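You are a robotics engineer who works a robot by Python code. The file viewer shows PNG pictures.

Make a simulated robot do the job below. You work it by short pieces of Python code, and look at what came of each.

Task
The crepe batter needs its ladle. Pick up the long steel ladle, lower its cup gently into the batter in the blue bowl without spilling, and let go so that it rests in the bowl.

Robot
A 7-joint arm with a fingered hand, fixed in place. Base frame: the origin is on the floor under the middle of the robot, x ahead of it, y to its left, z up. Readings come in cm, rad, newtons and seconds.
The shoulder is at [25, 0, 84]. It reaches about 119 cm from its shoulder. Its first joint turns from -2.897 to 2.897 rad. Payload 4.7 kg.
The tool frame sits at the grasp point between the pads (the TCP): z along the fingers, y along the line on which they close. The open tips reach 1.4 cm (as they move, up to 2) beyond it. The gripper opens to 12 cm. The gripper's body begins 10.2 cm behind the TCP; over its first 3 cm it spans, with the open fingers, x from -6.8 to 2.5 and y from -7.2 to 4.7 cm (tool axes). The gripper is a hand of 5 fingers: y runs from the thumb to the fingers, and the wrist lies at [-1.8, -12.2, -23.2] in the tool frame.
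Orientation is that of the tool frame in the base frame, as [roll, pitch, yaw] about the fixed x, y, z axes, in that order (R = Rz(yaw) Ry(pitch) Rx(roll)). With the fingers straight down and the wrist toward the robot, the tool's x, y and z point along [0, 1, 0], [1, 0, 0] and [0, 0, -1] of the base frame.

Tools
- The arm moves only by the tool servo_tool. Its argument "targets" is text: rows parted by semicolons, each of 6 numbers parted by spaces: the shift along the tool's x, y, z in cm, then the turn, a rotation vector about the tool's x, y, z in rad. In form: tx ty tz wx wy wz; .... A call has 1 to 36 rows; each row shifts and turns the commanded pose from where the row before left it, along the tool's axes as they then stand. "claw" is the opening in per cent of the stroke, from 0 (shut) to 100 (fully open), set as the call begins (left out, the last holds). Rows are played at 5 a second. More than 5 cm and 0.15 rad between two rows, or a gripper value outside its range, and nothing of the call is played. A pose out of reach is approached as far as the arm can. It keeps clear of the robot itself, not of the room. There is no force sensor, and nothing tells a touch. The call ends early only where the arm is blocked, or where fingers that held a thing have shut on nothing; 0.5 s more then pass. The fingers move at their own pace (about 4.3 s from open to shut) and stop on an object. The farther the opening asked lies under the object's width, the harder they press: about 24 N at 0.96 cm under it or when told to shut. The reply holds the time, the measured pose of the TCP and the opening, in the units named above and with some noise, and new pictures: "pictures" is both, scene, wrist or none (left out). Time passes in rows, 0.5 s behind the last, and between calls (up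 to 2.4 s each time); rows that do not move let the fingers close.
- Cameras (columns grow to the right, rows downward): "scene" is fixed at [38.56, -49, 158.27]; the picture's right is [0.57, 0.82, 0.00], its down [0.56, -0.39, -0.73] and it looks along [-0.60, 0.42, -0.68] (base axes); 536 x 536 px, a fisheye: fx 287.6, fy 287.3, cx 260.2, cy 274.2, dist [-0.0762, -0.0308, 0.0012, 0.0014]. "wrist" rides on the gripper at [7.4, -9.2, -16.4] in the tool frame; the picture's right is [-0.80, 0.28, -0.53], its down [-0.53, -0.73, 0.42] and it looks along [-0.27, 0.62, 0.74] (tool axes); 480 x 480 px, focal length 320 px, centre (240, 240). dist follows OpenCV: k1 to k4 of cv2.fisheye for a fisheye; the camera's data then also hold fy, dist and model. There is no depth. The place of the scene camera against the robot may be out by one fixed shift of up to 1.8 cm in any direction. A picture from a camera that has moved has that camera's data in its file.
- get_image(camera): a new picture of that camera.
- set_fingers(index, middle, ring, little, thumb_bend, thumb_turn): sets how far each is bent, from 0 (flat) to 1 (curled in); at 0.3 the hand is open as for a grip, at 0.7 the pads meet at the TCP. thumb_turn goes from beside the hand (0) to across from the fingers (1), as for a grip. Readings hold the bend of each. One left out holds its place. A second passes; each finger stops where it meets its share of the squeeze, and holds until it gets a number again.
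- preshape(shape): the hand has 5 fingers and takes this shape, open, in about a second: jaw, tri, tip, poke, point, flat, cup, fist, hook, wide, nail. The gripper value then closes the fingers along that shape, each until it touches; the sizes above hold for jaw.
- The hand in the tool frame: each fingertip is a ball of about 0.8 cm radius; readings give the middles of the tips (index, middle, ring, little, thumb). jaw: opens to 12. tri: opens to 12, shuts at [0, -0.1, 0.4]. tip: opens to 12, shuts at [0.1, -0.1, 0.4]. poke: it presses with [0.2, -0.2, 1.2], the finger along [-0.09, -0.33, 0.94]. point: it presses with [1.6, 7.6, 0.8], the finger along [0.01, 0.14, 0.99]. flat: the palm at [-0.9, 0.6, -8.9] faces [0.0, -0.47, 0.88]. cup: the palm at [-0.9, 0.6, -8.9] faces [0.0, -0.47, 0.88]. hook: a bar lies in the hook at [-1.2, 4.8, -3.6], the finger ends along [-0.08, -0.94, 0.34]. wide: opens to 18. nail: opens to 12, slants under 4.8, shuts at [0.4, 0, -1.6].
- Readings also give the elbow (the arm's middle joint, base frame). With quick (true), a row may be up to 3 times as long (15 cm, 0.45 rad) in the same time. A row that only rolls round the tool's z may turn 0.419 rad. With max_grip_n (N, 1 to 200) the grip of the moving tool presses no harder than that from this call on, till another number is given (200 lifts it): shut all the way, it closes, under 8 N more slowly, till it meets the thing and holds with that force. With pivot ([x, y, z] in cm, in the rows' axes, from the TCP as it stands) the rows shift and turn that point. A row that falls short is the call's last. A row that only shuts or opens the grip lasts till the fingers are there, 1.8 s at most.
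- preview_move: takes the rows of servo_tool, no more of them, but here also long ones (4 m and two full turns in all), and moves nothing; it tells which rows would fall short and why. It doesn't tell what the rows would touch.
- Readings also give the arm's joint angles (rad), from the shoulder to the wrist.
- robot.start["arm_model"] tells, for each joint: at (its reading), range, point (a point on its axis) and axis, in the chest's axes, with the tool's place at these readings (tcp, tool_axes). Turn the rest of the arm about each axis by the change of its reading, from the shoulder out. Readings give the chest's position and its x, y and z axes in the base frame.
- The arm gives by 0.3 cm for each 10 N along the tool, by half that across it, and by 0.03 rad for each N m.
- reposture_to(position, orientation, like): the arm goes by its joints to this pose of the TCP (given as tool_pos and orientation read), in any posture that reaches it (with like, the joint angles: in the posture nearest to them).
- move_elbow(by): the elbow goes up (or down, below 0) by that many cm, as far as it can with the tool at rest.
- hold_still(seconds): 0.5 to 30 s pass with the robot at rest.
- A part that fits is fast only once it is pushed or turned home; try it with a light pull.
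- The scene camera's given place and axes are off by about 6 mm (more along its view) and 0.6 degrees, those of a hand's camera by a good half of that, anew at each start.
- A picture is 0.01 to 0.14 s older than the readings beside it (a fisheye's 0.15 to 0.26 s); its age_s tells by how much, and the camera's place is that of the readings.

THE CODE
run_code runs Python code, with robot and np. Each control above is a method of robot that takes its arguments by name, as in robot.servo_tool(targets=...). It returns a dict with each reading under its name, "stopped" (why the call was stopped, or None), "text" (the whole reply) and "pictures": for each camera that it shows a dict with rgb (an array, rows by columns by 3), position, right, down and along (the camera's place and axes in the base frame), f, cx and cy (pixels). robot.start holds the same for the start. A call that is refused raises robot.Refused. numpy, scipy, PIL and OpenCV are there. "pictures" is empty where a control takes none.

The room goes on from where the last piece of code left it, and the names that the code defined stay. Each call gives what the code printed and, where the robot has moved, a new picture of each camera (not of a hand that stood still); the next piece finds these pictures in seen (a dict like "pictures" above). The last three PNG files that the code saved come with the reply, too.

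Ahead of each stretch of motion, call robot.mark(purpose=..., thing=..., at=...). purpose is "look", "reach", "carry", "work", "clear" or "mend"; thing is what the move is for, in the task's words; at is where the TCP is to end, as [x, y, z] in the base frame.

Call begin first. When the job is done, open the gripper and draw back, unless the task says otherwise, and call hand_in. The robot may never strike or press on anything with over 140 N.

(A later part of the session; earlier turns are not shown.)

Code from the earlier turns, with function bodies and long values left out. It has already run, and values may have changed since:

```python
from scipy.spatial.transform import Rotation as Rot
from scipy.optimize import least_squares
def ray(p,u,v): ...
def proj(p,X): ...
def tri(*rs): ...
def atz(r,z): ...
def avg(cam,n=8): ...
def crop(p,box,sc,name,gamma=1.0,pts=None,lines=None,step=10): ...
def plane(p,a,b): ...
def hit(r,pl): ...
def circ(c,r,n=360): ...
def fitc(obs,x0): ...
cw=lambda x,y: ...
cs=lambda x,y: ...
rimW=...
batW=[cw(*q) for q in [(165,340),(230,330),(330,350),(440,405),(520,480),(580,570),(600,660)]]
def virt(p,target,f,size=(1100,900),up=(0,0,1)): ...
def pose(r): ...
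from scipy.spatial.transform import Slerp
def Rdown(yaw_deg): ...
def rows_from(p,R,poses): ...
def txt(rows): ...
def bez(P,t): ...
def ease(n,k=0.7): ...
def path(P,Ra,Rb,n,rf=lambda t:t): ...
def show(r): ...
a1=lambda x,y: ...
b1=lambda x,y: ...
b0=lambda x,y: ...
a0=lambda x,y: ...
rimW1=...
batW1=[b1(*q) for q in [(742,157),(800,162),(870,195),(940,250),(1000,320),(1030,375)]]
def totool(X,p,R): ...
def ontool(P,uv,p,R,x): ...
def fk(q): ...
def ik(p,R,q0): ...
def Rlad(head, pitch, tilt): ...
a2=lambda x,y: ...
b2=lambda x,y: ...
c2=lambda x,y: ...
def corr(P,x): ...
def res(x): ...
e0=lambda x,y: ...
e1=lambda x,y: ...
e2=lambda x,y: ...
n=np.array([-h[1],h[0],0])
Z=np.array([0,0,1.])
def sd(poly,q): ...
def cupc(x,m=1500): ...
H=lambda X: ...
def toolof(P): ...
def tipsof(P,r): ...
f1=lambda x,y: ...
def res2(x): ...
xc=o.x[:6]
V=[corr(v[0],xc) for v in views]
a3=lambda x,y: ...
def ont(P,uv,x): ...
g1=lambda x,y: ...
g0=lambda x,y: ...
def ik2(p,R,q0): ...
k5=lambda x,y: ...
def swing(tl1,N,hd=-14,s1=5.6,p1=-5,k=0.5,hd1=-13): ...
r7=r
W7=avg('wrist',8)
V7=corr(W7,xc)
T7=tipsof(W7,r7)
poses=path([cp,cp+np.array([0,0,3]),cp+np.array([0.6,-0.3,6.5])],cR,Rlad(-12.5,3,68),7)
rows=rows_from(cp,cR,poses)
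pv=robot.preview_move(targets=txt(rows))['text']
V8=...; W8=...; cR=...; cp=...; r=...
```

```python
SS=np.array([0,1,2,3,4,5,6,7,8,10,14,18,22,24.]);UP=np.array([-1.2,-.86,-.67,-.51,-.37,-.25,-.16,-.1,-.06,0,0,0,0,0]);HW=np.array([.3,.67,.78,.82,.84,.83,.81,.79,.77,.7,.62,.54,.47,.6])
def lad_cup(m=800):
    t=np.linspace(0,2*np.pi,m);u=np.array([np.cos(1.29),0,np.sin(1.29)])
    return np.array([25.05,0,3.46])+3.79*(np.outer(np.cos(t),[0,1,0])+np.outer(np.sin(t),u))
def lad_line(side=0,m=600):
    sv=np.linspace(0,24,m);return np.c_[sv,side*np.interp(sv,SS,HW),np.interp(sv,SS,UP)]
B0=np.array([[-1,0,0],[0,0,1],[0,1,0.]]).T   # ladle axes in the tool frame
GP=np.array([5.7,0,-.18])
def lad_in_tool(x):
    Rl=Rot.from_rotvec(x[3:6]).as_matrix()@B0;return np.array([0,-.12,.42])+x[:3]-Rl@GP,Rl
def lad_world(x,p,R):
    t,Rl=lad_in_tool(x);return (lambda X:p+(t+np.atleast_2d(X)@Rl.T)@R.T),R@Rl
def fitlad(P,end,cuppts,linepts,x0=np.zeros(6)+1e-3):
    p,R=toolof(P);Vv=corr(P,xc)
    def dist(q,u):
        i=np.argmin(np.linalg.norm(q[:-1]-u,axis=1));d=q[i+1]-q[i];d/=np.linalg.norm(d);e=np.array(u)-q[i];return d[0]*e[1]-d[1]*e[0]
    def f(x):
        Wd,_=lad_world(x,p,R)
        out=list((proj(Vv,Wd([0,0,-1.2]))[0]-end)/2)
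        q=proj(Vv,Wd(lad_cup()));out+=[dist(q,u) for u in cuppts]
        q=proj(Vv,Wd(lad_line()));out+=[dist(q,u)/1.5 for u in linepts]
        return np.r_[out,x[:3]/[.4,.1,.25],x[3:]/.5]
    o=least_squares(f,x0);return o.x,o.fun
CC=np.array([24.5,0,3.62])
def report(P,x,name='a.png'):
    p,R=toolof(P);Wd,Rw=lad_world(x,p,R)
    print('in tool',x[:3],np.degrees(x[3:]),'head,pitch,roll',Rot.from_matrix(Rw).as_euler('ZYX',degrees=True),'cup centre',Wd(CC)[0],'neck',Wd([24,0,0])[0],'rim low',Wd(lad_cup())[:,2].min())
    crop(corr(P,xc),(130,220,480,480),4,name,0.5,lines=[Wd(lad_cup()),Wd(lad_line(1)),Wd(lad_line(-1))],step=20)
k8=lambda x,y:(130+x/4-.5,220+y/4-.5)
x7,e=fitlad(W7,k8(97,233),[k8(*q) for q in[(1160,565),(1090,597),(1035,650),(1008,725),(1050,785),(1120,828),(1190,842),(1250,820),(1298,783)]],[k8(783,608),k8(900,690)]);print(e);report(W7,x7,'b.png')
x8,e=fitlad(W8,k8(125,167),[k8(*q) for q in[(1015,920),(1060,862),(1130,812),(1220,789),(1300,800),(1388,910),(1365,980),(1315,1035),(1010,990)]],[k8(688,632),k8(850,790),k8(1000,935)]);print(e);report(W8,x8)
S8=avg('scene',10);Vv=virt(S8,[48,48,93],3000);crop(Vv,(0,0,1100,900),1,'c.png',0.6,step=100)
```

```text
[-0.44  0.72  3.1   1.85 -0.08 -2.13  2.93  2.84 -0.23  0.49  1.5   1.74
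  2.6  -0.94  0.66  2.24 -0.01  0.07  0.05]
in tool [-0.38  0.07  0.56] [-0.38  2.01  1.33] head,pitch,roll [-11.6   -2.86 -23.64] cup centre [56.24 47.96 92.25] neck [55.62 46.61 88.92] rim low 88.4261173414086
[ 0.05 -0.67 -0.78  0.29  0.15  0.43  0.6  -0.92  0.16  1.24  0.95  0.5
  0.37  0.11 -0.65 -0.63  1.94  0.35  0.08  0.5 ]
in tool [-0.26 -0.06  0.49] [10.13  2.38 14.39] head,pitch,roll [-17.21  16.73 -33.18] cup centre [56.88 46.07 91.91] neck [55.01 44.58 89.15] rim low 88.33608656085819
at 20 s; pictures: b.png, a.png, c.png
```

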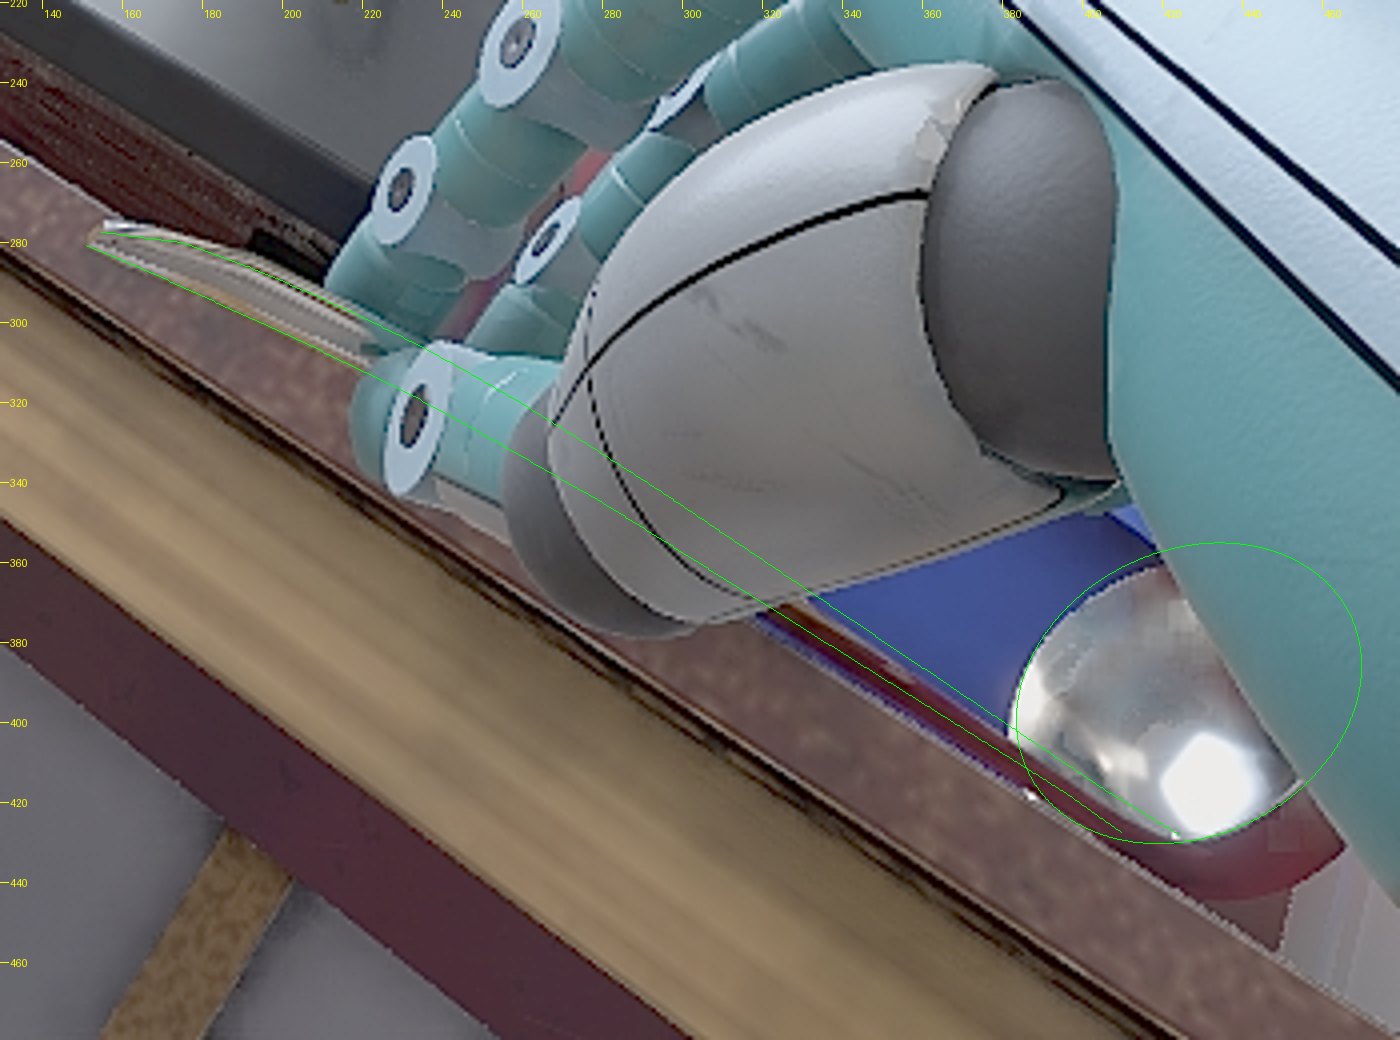

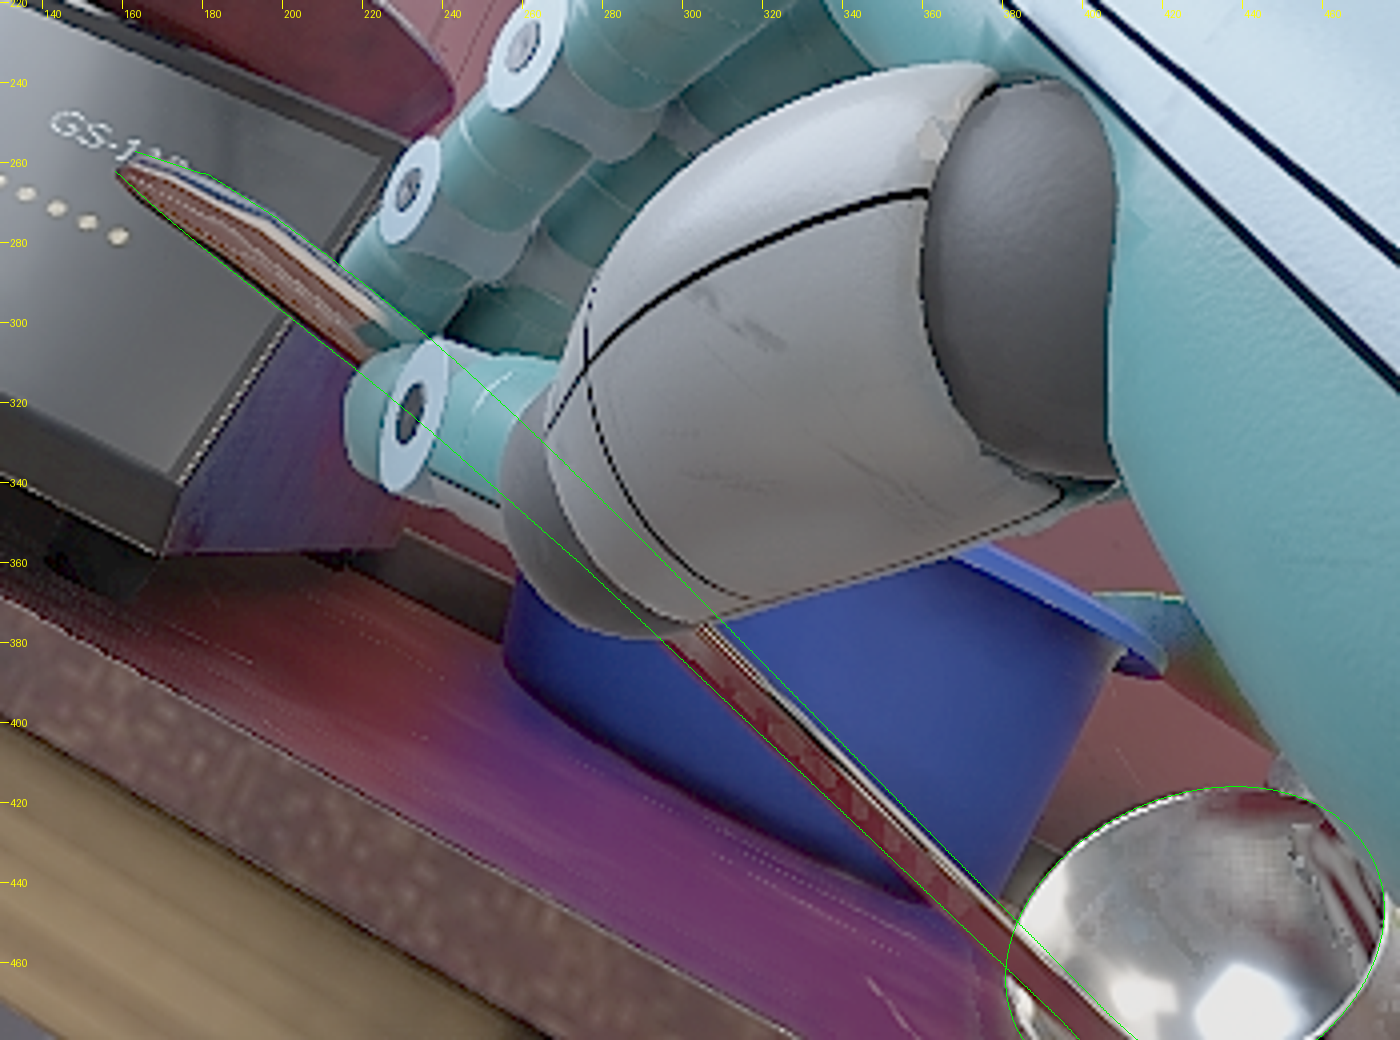

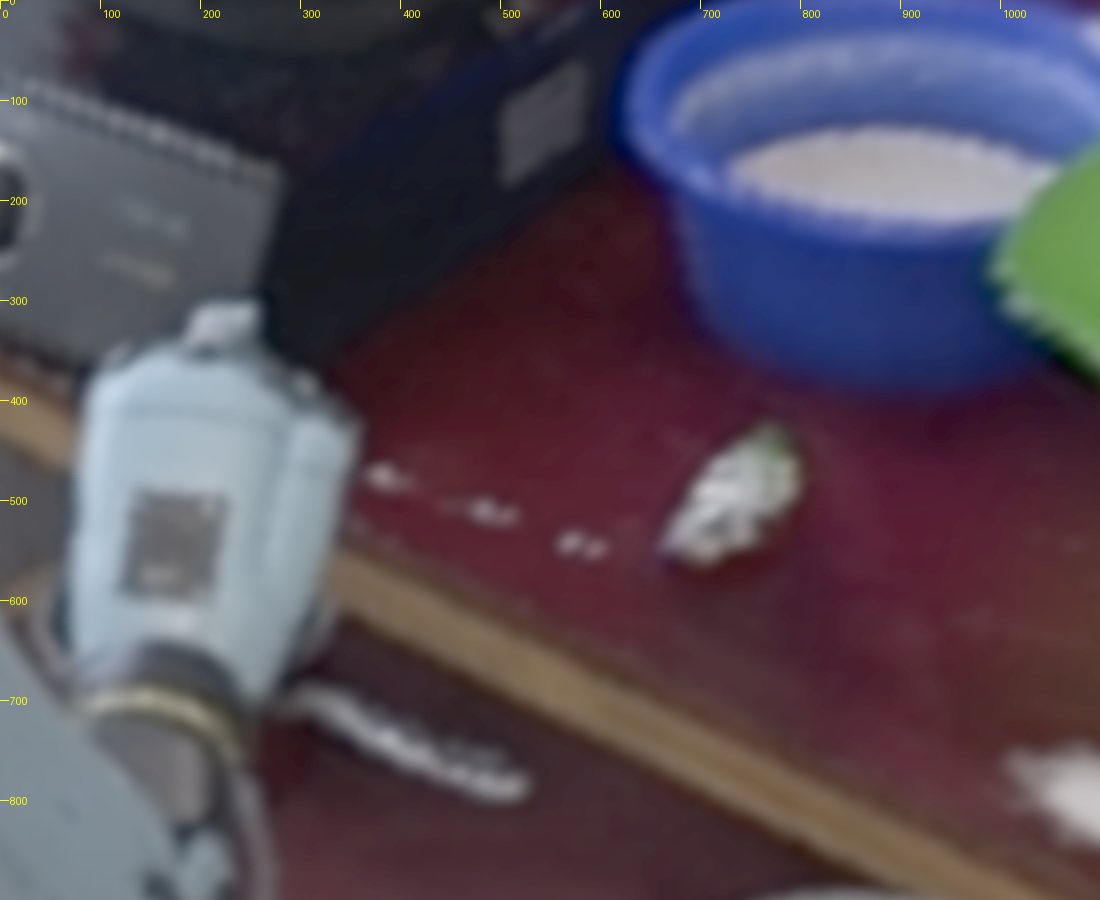

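```python
def tcp_for(C,Rt,x):
    t,Rl=lad_in_tool(x);return np.array(C)-Rt@(t+Rl@CC)
C0=lad_world(x8,cp,cR)[0](CC)[0]
poses=[]
for u in ease(14):
    Rt=Rlad(-12.5+10*u,3+50*u,68+6*u);x=x8.copy();x[5]=np.radians(14.4-4*u*u)
    poses.append((tcp_for(C0+np.array([0.3*u,1.5*u*u,1.0*u+3.5*u*u]),Rt,x),Rt))
rows=rows_from(cp,cR,poses);print(poses[-1][0],np.linalg.norm(rows[:,:3],axis=1),np.linalg.norm(rows[:,3:],axis=1))
pv=robot.preview_move(targets=txt(rows))['text'];print(pv)
if 'every row is in reach' in pv:
    r=robot.servo_tool(targets=txt(rows));show(r);cp,cR=poses[-1];r9=r
    W9=avg('wrist',8);report(W9,x8)
```

```text
[ 45.82  46.21 112.11] [0.58 0.92 1.22 1.47 1.67 1.81 1.89 1.91 1.86 1.75 1.57 1.32 1.01 0.64] [0.03 0.04 0.06 0.07 0.08 0.08 0.09 0.08 0.08 0.08 0.07 0.06 0.04 0.03]
every row is in reach
fingertips at the last pose, as now bent (base frame): [[45.7, 46.9, 113.2], [46.6, 46.7, 111.6], [48.6, 38.4, 110.8], [49.4, 37.8, 109.7], [45.1, 46.3, 111.7]]
stopped None
time_s 23.8
tool_pos [45.67, 46.14, 112.27]
orientation [1.848, -0.92, 3.099]
gripper_width 0.01
bend [0.7, 0.71, 1.0, 1.0, 0.7, 1.0]
fingertips [[1.07, 0.7, 0.47], [-0.78, 0.41, 0.42], [-3.0, -0.51, -7.83], [-4.49, -0.7, -8.43], [0.05, -0.81, 0.29]]
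joint angles [-0.904, -0.613, 0.534, 2.253, -0.415, -0.88, 1.3]
elbow [17.91, -9.19, 128.83]
in tool [-0.26 -0.06  0.49] [10.13  2.38 14.39] head,pitch,roll [ -9.86  66.9  -32.46] cup centre [56.01 47.14 95.54] neck [52.71 45.74 94.8 ] rim low 94.14424421837698
at 24 s; pictures: scene, wrist, a.png
```

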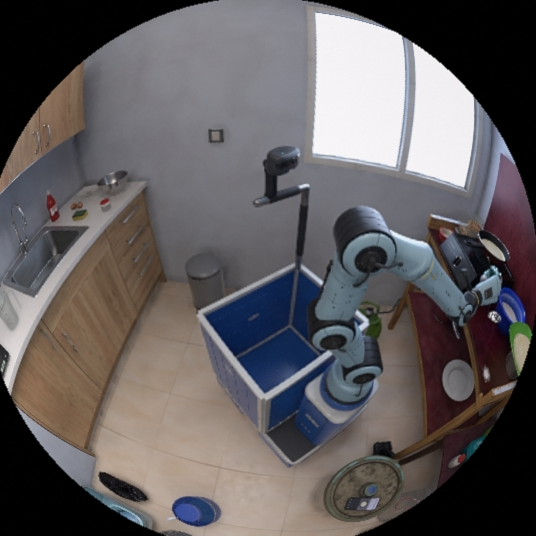

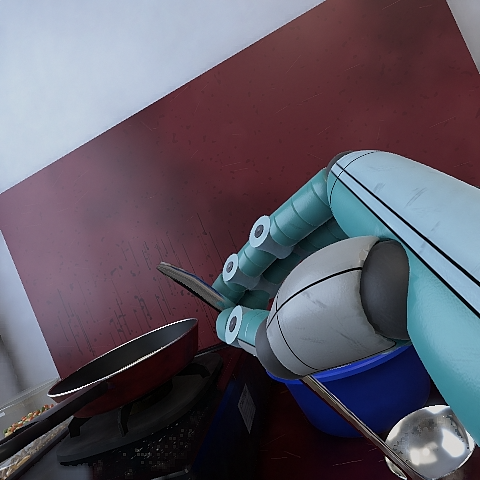

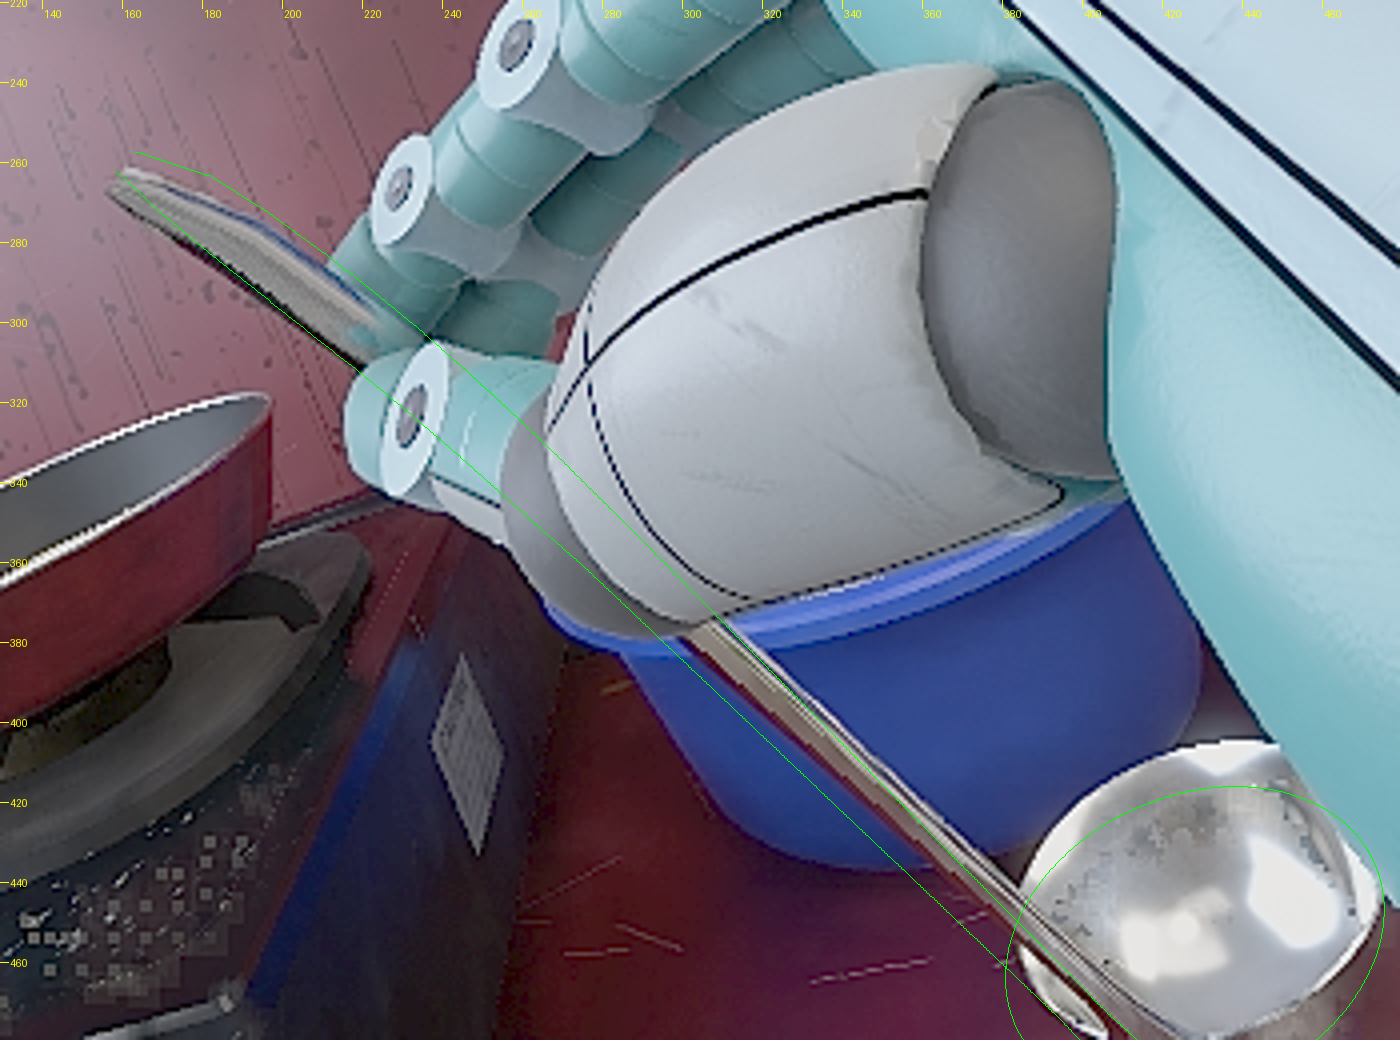

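```python
x9,e=fitlad(W9,k8(116,178),[k8(*q) for q in[(1020,890),(1050,835),(1120,772),(1200,742),(1270,741),(1378,880),(1358,945),(1300,1003),(1230,1037),(1027,975),(1065,1018)]],[k8(705,626),k8(860,762),k8(1020,912)],x8);print(e);report(W9,x9)
V9=corr(W9,xc)
rim8=[k8(*q) for q in[(990,545),(1060,578),(1120,612),(1160,650)]]
rim9=[k8(*q) for q in[(543,598),(560,625)]]
topW0=[rimW[i] for i in(0,1,2,3,4,5,6,7,8,9,10)];topW1=[rimW1[i] for i in(0,1,8,9,10,11,12)]
bx,e=fitc([(V[0],topW0),(V[1],topW1),(V8,rim8),(V9,rim9)],[68.6,65.7,98.3,12.2]);print('rim top',bx,e)
baseo=[(V[0],[cw(*q) for q in [(255,775),(340,815),(420,826),(500,805)]]),(V[1],[b1(*q) for q in [(735,425),(790,470),(860,502),(920,510)]]),(V8,[k8(*q) for q in[(508,672),(570,730),(680,797),(800,860),(900,900)]]),(V9,[k8(*q) for q in[(735,822),(800,860),(880,870),(1010,845),(1190,715)]])]
bb,e=fitc(baseo,[68.6,65.7,88,9]);print('base',bb,e)
bt,e=fitc([(V[0],batW),(V[1],batW1)],[68.6,65.7,92,9]);print('batter',bt,e)
inn=[cw(*q) for q in[(133,250),(150,170),(200,128),(260,118),(340,127),(722,590),(690,655),(610,677),(480,650),(340,565),(230,455),(160,340)]]
for uv in inn:print(np.linalg.norm(atz(ray(V[0],*uv),bx[2])[:2]-bx[:2]).round(2),end=' ')
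L_=[circ(bx[:3],bx[3]),circ(bb[:3],bb[3])]
crop(V8,(230,330,480,480),5,'b.png',0.5,lines=L_)
crop(V[0],(150,20,300,170),7,'c.png',0.7,lines=L_+[circ(bt[:3],bt[3])])
```

```text
[ 0.16 -0.26 -0.11  0.44  0.28  0.29  0.42  1.1  -0.37 -0.03  0.34  0.56
  1.08  0.58  0.09  0.79 -0.7  -0.54  1.91  0.34  0.06  0.41]
in tool [-0.28 -0.05  0.48] [ 9.6   1.86 11.85] head,pitch,roll [ -8.09  64.42 -30.3 ] cup centre [56.74 47.23 96.02] neck [53.48 45.85 95.12] rim low 94.54524103373164
rim top [68.07 65.8  98.4  11.9 ] [1.3 0.3 0.9 0.7 0.4 1.1 1.5 1.  0.2 0.7 0.5 1.7 1.6 0.1 0.7 0.3 0.6 0.7
 0.3 0.4 0.6 0.  1.6 1.9]
base [68.6  65.91 88.08  8.84] [0.5 0.6 0.3 0.6 0.5 0.7 0.2 0.3 0.5 0.1 0.5 0.5 1.  0.2 0.1 0.4 1.5 0.2]
batter [68.78 65.84 91.24  9.38] [0.3 0.3 0.  1.  0.8 0.7 0.1 0.2 0.5 0.2 1.  1.  0.2]
10.87 10.8 10.8 10.77 10.9 9.92 10.51 10.77 11.08 11.09 10.98 10.85
at 24 s; pictures: a.png, b.png, c.png
```

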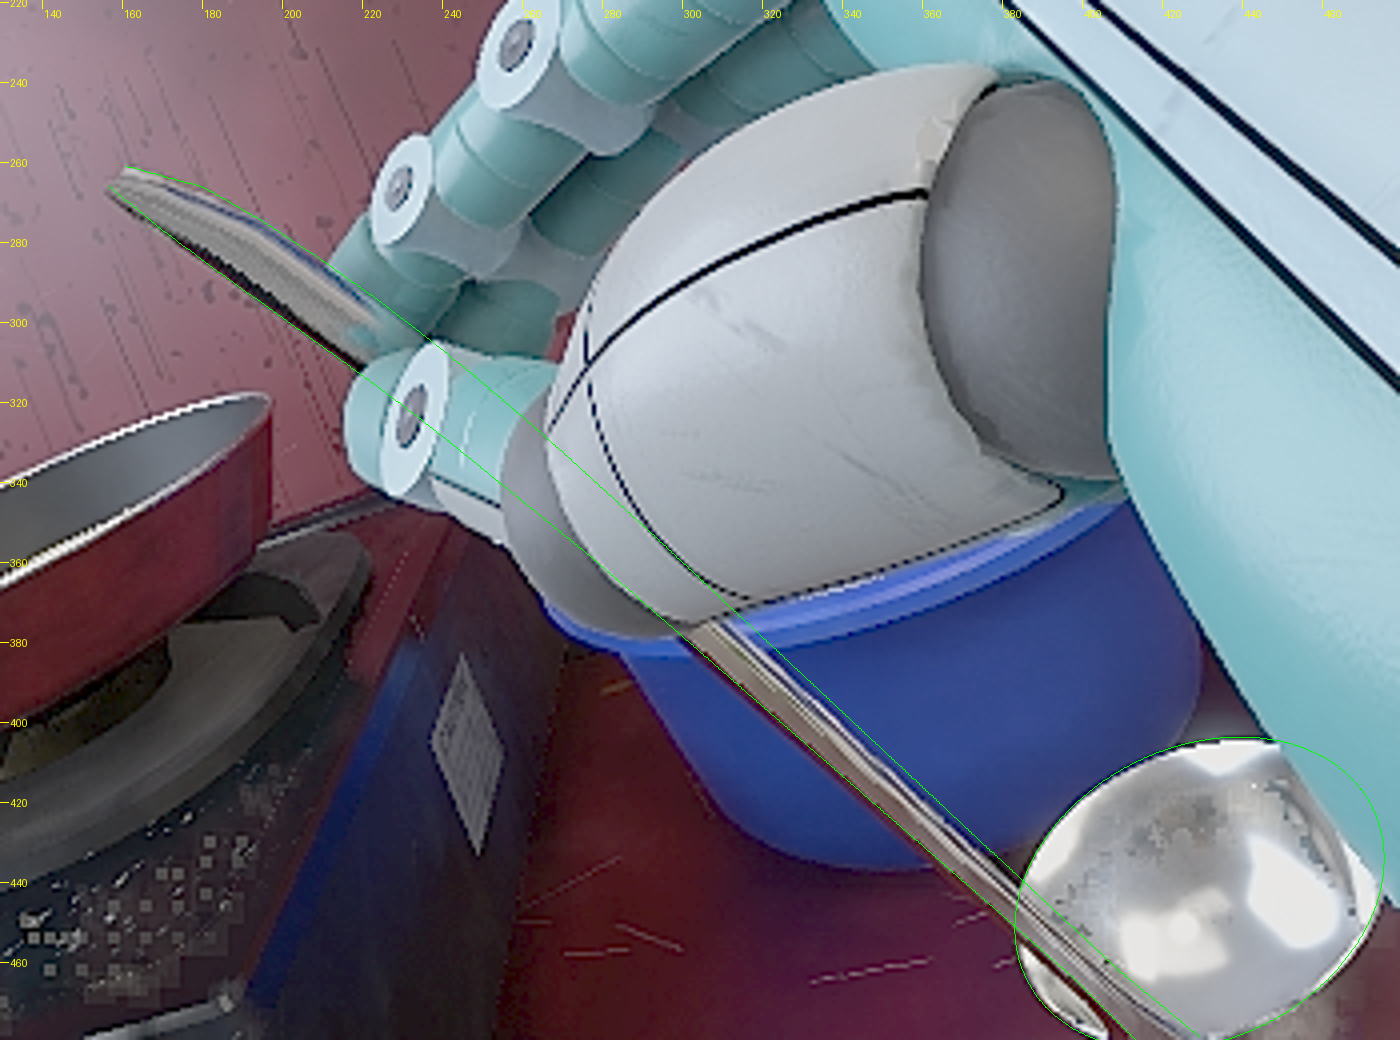

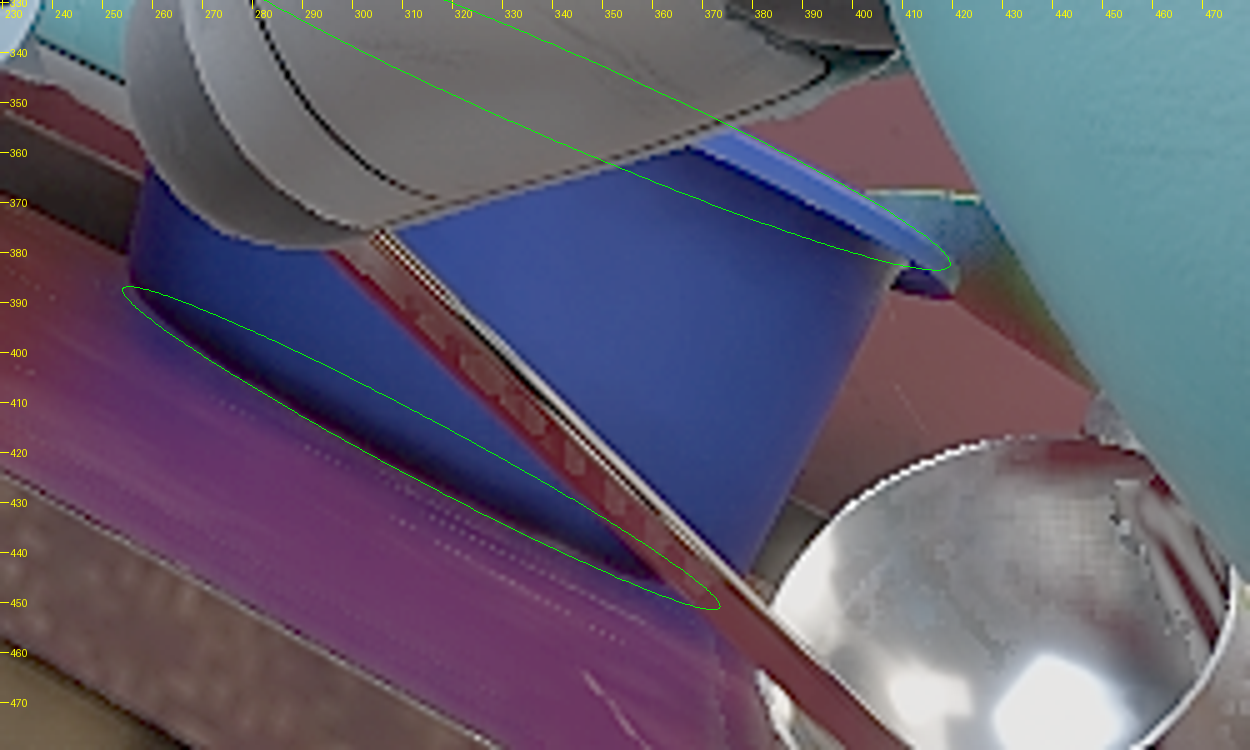

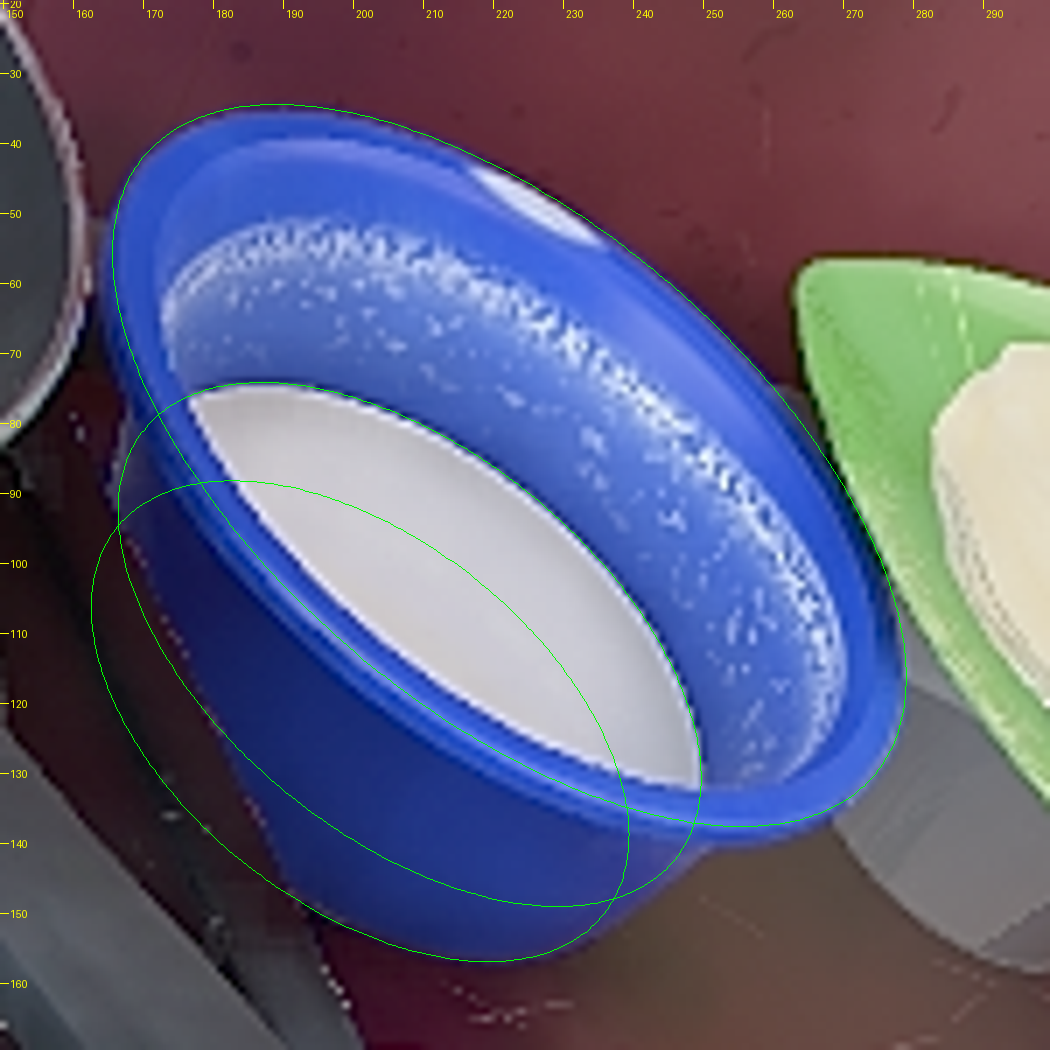

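```python
BC=np.array([68.2,65.7,0]);ZR=98.4
def seg(a,b,r,m=6): return [(np.array(a)+(np.array(b)-np.array(a))*u,r) for u in np.linspace(0,1,m)]
HAND={'fing':sum([seg((x,.55,.45),(x,1.7,-.75),.96)+seg((x,1.7,-.75),(x,3,-3.3),1)+seg((x,3,-3.3),(x,2.5,-8),1.1) for x in(1,-1.3)],[]),
'ring':seg((-3,-.5,-7.8),(-3,-1.6,-6.1),.95)+seg((-3,-1.6,-6.1),(-3,.6,-4),1)+seg((-3,.6,-4),(-3,2.5,-8.3),1.1),
'little':seg((-4.5,-.7,-8.4),(-4.6,-1.7,-6.8),.9)+seg((-4.6,-1.7,-6.8),(-5,.2,-5),1)+seg((-5,.2,-5),(-5.5,2,-9),1.1),
'thumb':seg((0,-.8,.3),(.3,-2.3,-1.8),1.05)+seg((.3,-2.3,-1.8),(.5,-4.5,-4.5),1.4)+seg((.5,-4.5,-4.5),(0,-5,-11),2.2),
'palm':seg((-5.3,2.5,-9),(-5,-6,-15),1.6)+seg((-5.3,-1,-10.5),(-5,-6,-13),1.6),
'wrist':seg((-1.8,-7,-16),(-1.8,-12.2,-23.2),4.8),'cam':seg((7.4,-9.2,-16.4),(7.4,-9.2,-16.4),3)}
GPL=np.array([[83.6,63],[75.5,60.8],[69.5,56],[66.2,51.4],[65.3,47.2],[67.5,42.7],[72,37.5],[84,31]])
GPp=np.concatenate([np.linspace(a,b,15) for a,b in zip(GPL,GPL[1:])]);GPp=np.c_[GPp,np.full(len(GPp),100.3)]
def clear(p,R):
    out={}
    for k,v in HAND.items():
        X=p+np.array([a for a,_ in v])@R.T;rr=np.array([b for _,b in v])
        rho=np.linalg.norm(X[:,:2]-BC[:2],axis=1)
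        d=np.hypot(rho-11.5,X[:,2]-97.9)-.7-rr
        g=np.linalg.norm(X[:,None]-GPp,axis=2).min(1)-rr
        out[k]=(round(float(d.min()),1),round(float(g.min()),1))
    return out
def RL(hd,pi,ro): return Rot.from_euler('ZYX',[hd,pi,ro],degrees=True).as_matrix()
def tool_for(C,Rw,x):
    t,Rl=lad_in_tool(x);Rt=Rw@Rl.T;return tcp_for(C,Rt,x),Rt
def rimgap(C,Rw):
    best=(9,0,0)
    for sd_ in(-1,0,1):
        Lp=lad_line(sd_);X=C+(Lp-CC-[0,0,.12])@Rw.T
        i=np.argmin(abs(X[:,2]-ZR));g=(10.95-np.linalg.norm(X[i,:2]-BC[:2]))*-Rw[2,0]
        if g<best[0]:best=(g,Lp[i,0],np.degrees(np.arctan2(*(BC-X[i])[1::-1])))
    return best
from scipy.optimize import brentq
xf=x9.copy();xf[5]=np.radians(10)
for hd in(0,8,15):
  for ro in(-20,-30):
    for off in(1.5,3):
        d=np.array([np.cos(np.radians(hd+6)),np.sin(np.radians(hd+6)),0]);C=BC+off*d+92.1*Z
        pi_=brentq(lambda a:rimgap(C,RL(hd,a,ro))[0],30,60);p,Rt=tool_for(C,RL(hd,pi_,ro),xf)
        print(hd,ro,off,round(pi_,1),np.round(rimgap(C,RL(hd,pi_,ro)),1),p,'wrist',p+Rt@[-1.8,-12.2,-23.2],clear(p,Rt))
```

```text
0 -20 1.5 42.5 [-0.  11.1  2.5] [ 53.37  63.7  102.59] wrist [50.98 38.72 94.8 ] {'fing': (3.2, 10.7), 'ring': (2.5, 9.0), 'little': (1.1, 6.5), 'thumb': (3.8, 11.9), 'palm': (2.7, 5.9), 'wrist': (7.3, 7.8), 'cam': (16.4, 18.3)}
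0 -20 3 38.6 [0.  9.7 1.6] [ 54.18  63.86 101.45] wrist [52.34 38.88 93.52] {'fing': (1.9, 9.9), 'ring': (1.2, 8.3), 'little': (0.0, 5.8), 'thumb': (2.4, 11.0), 'palm': (1.7, 5.1), 'wrist': (6.6, 6.9), 'cam': (15.3, 17.4)}
0 -30 1.5 41.9 [-0.  11.1  5.9] [ 53.54  63.16 102.74] wrist [54.21 37.29 98.23] {'fing': (3.2, 10.5), 'ring': (2.9, 8.9), 'little': (1.8, 6.4), 'thumb': (3.9, 10.2), 'palm': (3.1, 5.0), 'wrist': (7.0, 5.4), 'cam': (16.2, 16.4)}
0 -30 3 38.1 [0.  9.7 5. ] [ 54.36  63.32 101.63] wrist [55.33 37.44 97.18] {'fing': (2.0, 9.8), 'ring': (1.7, 8.2), 'little': (0.8, 5.7), 'thumb': (2.4, 9.3), 'palm': (2.2, 4.1), 'wrist': (6.2, 4.5), 'cam': (15.2, 15.4)}
8 -20 1.5 42.5 [-0.  11.1 10.5] [ 53.79  61.66 102.59] wrist [54.91 36.59 94.8 ] {'fing': (3.2, 8.9), 'ring': (2.5, 7.3), 'little': (1.1, 4.8), 'thumb': (3.8, 9.4), 'palm': (2.7, 4.0), 'wrist': (7.3, 5.3), 'cam': (16.4, 15.8)}
8 -20 3 38.6 [0.  9.7 9.6] [ 54.58  61.92 101.45] wrist [56.22 36.93 93.52] {'fing': (1.9, 8.1), 'ring': (1.2, 6.5), 'little': (0.0, 4.1), 'thumb': (2.4, 8.6), 'palm': (1.7, 3.1), 'wrist': (6.6, 4.6), 'cam': (15.3, 14.9)}
8 -30 1.5 41.9 [-0.  11.1 13.9] [ 54.04  61.15 102.74] wrist [58.3  35.62 98.23] {'fing': (3.2, 9.0), 'ring': (2.9, 7.2), 'little': (1.8, 4.9), 'thumb': (3.9, 7.7), 'palm': (3.1, 2.6), 'wrist': (7.0, 3.0), 'cam': (16.2, 14.1)}
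8 -30 3 38.1 [ 0.   9.7 13. ] [ 54.82  61.42 101.63] wrist [59.39 35.93 97.18] {'fing': (2.0, 8.2), 'ring': (1.7, 6.5), 'little': (0.8, 4.3), 'thumb': (2.4, 6.8), 'palm': (2.2, 1.8), 'wrist': (6.2, 2.1), 'cam': (15.2, 13.0)}
15 -20 1.5 42.5 [-0.  11.1 17.5] [ 54.39  59.93 102.59] wrist [58.55 35.18 94.8 ] {'fing': (3.2, 7.5), 'ring': (2.5, 5.9), 'little': (1.1, 3.4), 'thumb': (3.8, 7.1), 'palm': (2.7, 2.0), 'wrist': (7.3, 3.4), 'cam': (16.4, 13.8)}
15 -20 3 38.6 [ 0.   9.7 16.6] [ 55.14  60.29 101.45] wrist [59.82 35.69 93.52] {'fing': (1.9, 6.6), 'ring': (1.2, 5.1), 'little': (0.0, 2.7), 'thumb': (2.4, 6.4), 'palm': (1.7, 1.3), 'wrist': (6.6, 2.7), 'cam': (15.3, 12.9)}
15 -30 1.5 41.9 [-0.  11.1 20.9] [ 54.7   59.46 102.74] wrist [62.04 34.63 98.23] {'fing': (3.2, 7.7), 'ring': (2.9, 5.6), 'little': (1.8, 3.8), 'thumb': (3.9, 5.5), 'palm': (3.1, 0.3), 'wrist': (7.0, 1.1), 'cam': (16.2, 12.2)}
15 -30 3 38.1 [ 0.   9.7 20. ] [ 55.45  59.82 101.63] wrist [63.08 35.07 97.18] {'fing': (2.0, 6.9), 'ring': (1.7, 4.8), 'little': (0.8, 3.2), 'thumb': (2.4, 4.6), 'palm': (2.2, -0.3), 'wrist': (6.2, 0.2), 'cam': (15.2, 11.1)}
at 24 s; pictures: none, as the robot has not moved
```

```python
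Wd,Rw9=lad_world(x9,cp,cR);C9=Wd(CC)[0]
Ct=BC+np.array([1.8,0.15,0])
Rw1=RL(0,58,-28);sl=Slerp([0,1],Rot.from_matrix([Rw9,Rw1]))
poses=[]
for u in ease(24,0.6):
    C=bez([C9,C9+[0,1,11],(61,58,110),Ct+110*Z,Ct+98.5*Z],u);Rw=sl(u).as_matrix()
    poses.append(tool_for(C,Rw,x9));rho=np.linalg.norm((C-BC)[:2])
    print(C,'rim',round(np.hypot(rho-11.5,C[2]-97.9)-.7-3.9,1),'plate',round(np.linalg.norm(GPp-C,axis=1).min()-3.9,1),'hand',min(min(v) for v in clear(*poses[-1]).values()))
rows=rows_from(cp,cR,poses);print(np.linalg.norm(rows[:,:3],axis=1))
pv=robot.preview_move(targets=txt(rows))['text'];print(pv)
```

```text
[56.88 47.46 96.9 ] rim 5.4 plate 5.2 hand 17.6
[56.92 47.65 97.95] rim 5.2 plate 4.8 hand 18.2
[57.01 47.95 99.12] rim 5.0 plate 4.5 hand 18.8
[ 57.18  48.39 100.37] rim 4.8 plate 4.3 hand 19.4
[ 57.44  49.   101.65] rim 4.6 plate 4.3 hand 20.0
[ 57.8   49.79 102.9 ] rim 4.4 plate 4.4 hand 20.5
[ 58.29  50.75 104.07] rim 4.3 plate 4.6 hand 20.9
[ 58.91  51.87 105.13] rim 4.3 plate 4.8 hand 21.2
[ 59.65  53.13 106.05] rim 4.3 plate 5.0 hand 21.4
[ 60.52  54.5  106.79] rim 4.5 plate 5.3 hand 21.3
[ 61.48  55.93 107.34] rim 4.8 plate 5.7 hand 21.0
[ 62.52  57.38 107.67] rim 5.3 plate 5.9 hand 20.5
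[ 63.6   58.81 107.79] rim 5.8 plate 6.0 hand 19.9
[ 64.69  60.17 107.67] rim 6.4 plate 5.8 hand 19.0
[ 65.75  61.42 107.32] rim 6.9 plate 5.7 hand 17.9
[ 66.73  62.53 106.76] rim 7.3 plate 5.5 hand 16.8
[ 67.61  63.49 105.99] rim 7.7 plate 5.1 hand 15.6
[ 68.36  64.26 105.05] rim 7.7 plate 4.7 hand 14.3
[ 68.96  64.87 103.97] rim 7.4 plate 4.2 hand 12.9
[ 69.41  65.3  102.8 ] rim 6.7 plate 3.8 hand 11.6
[ 69.71  65.59 101.6 ] rim 6.0 plate 3.6 hand 10.3
[ 69.9   65.76 100.44] rim 5.5 plate 3.5 hand 9.2
[69.98 65.83 99.38] rim 5.2 plate 3.5 hand 8.2
[70.   65.85 98.5 ] rim 5.1 plate 3.7 hand 7.4
[0.83 1.02 1.17 1.27 1.36 1.42 1.48 1.54 1.6  1.65 1.68 1.69 1.68 1.64
 1.58 1.52 1.46 1.41 1.37 1.34 1.3  1.22 1.1  0.91]
every row is in reach
fingertips at the last pose, as now bent (base frame): [[56.8, 63.8, 114.4], [58.1, 63.8, 112.8], [61.0, 55.8, 112.1], [62.0, 55.3, 111.1], [56.7, 63.3, 112.7]]
at 24 s; pictures: scene, wrist
```

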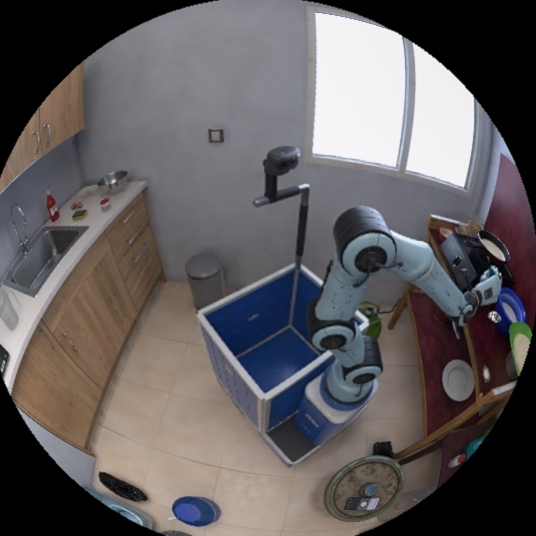

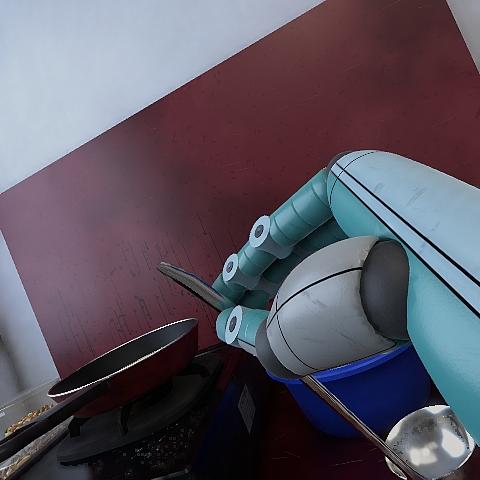

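```python
robot.mark(purpose='carry',thing='long steel ladle',at=[53.7,63.3,102.4])
r=robot.servo_tool(targets=txt(rows));show(r);cp,cR=poses[-1];r10=r
W10=avg('wrist',8);report(W10,x9);V10=corr(W10,xc)
crop(V10,(230,330,480,480),5,'b.png',0.6,lines=[circ(BC+ZR*Z,11.9),circ(BC+ZR*Z,10.85),circ(BC+91.6*Z,9.3)])
S10=avg('scene',10);Vv=virt(S10,[60,62,101],2500);crop(Vv,(0,0,1100,900),1,'c.png',0.7,step=100)
```

```text
stopped None
time_s 29.2
tool_pos [57.46, 63.38, 113.38]
orientation [1.831, -0.808, -3.065]
gripper_width 0.01
bend [0.7, 0.71, 1.0, 1.0, 0.69, 1.0]
fingertips [[1.08, 0.65, 0.53], [-0.88, 0.38, 0.37], [-3.0, -0.51, -7.83], [-4.49, -0.7, -8.43], [0.09, -0.9, 0.35]]
joint angles [-0.874, -0.105, 0.511, 1.765, -0.574, -0.981, 1.33]
elbow [32.14, 8.39, 129.01]
in tool [-0.28 -0.05  0.48] [ 9.6   1.86 11.85] head,pitch,roll [  0.46  58.12 -27.61] cup centre [70.14 66.14 98.76] neck [67.16 64.44 97.49] rim low 96.9883564121292
at 29 s; pictures: scene, wrist, a.png, b.png, c.png
```

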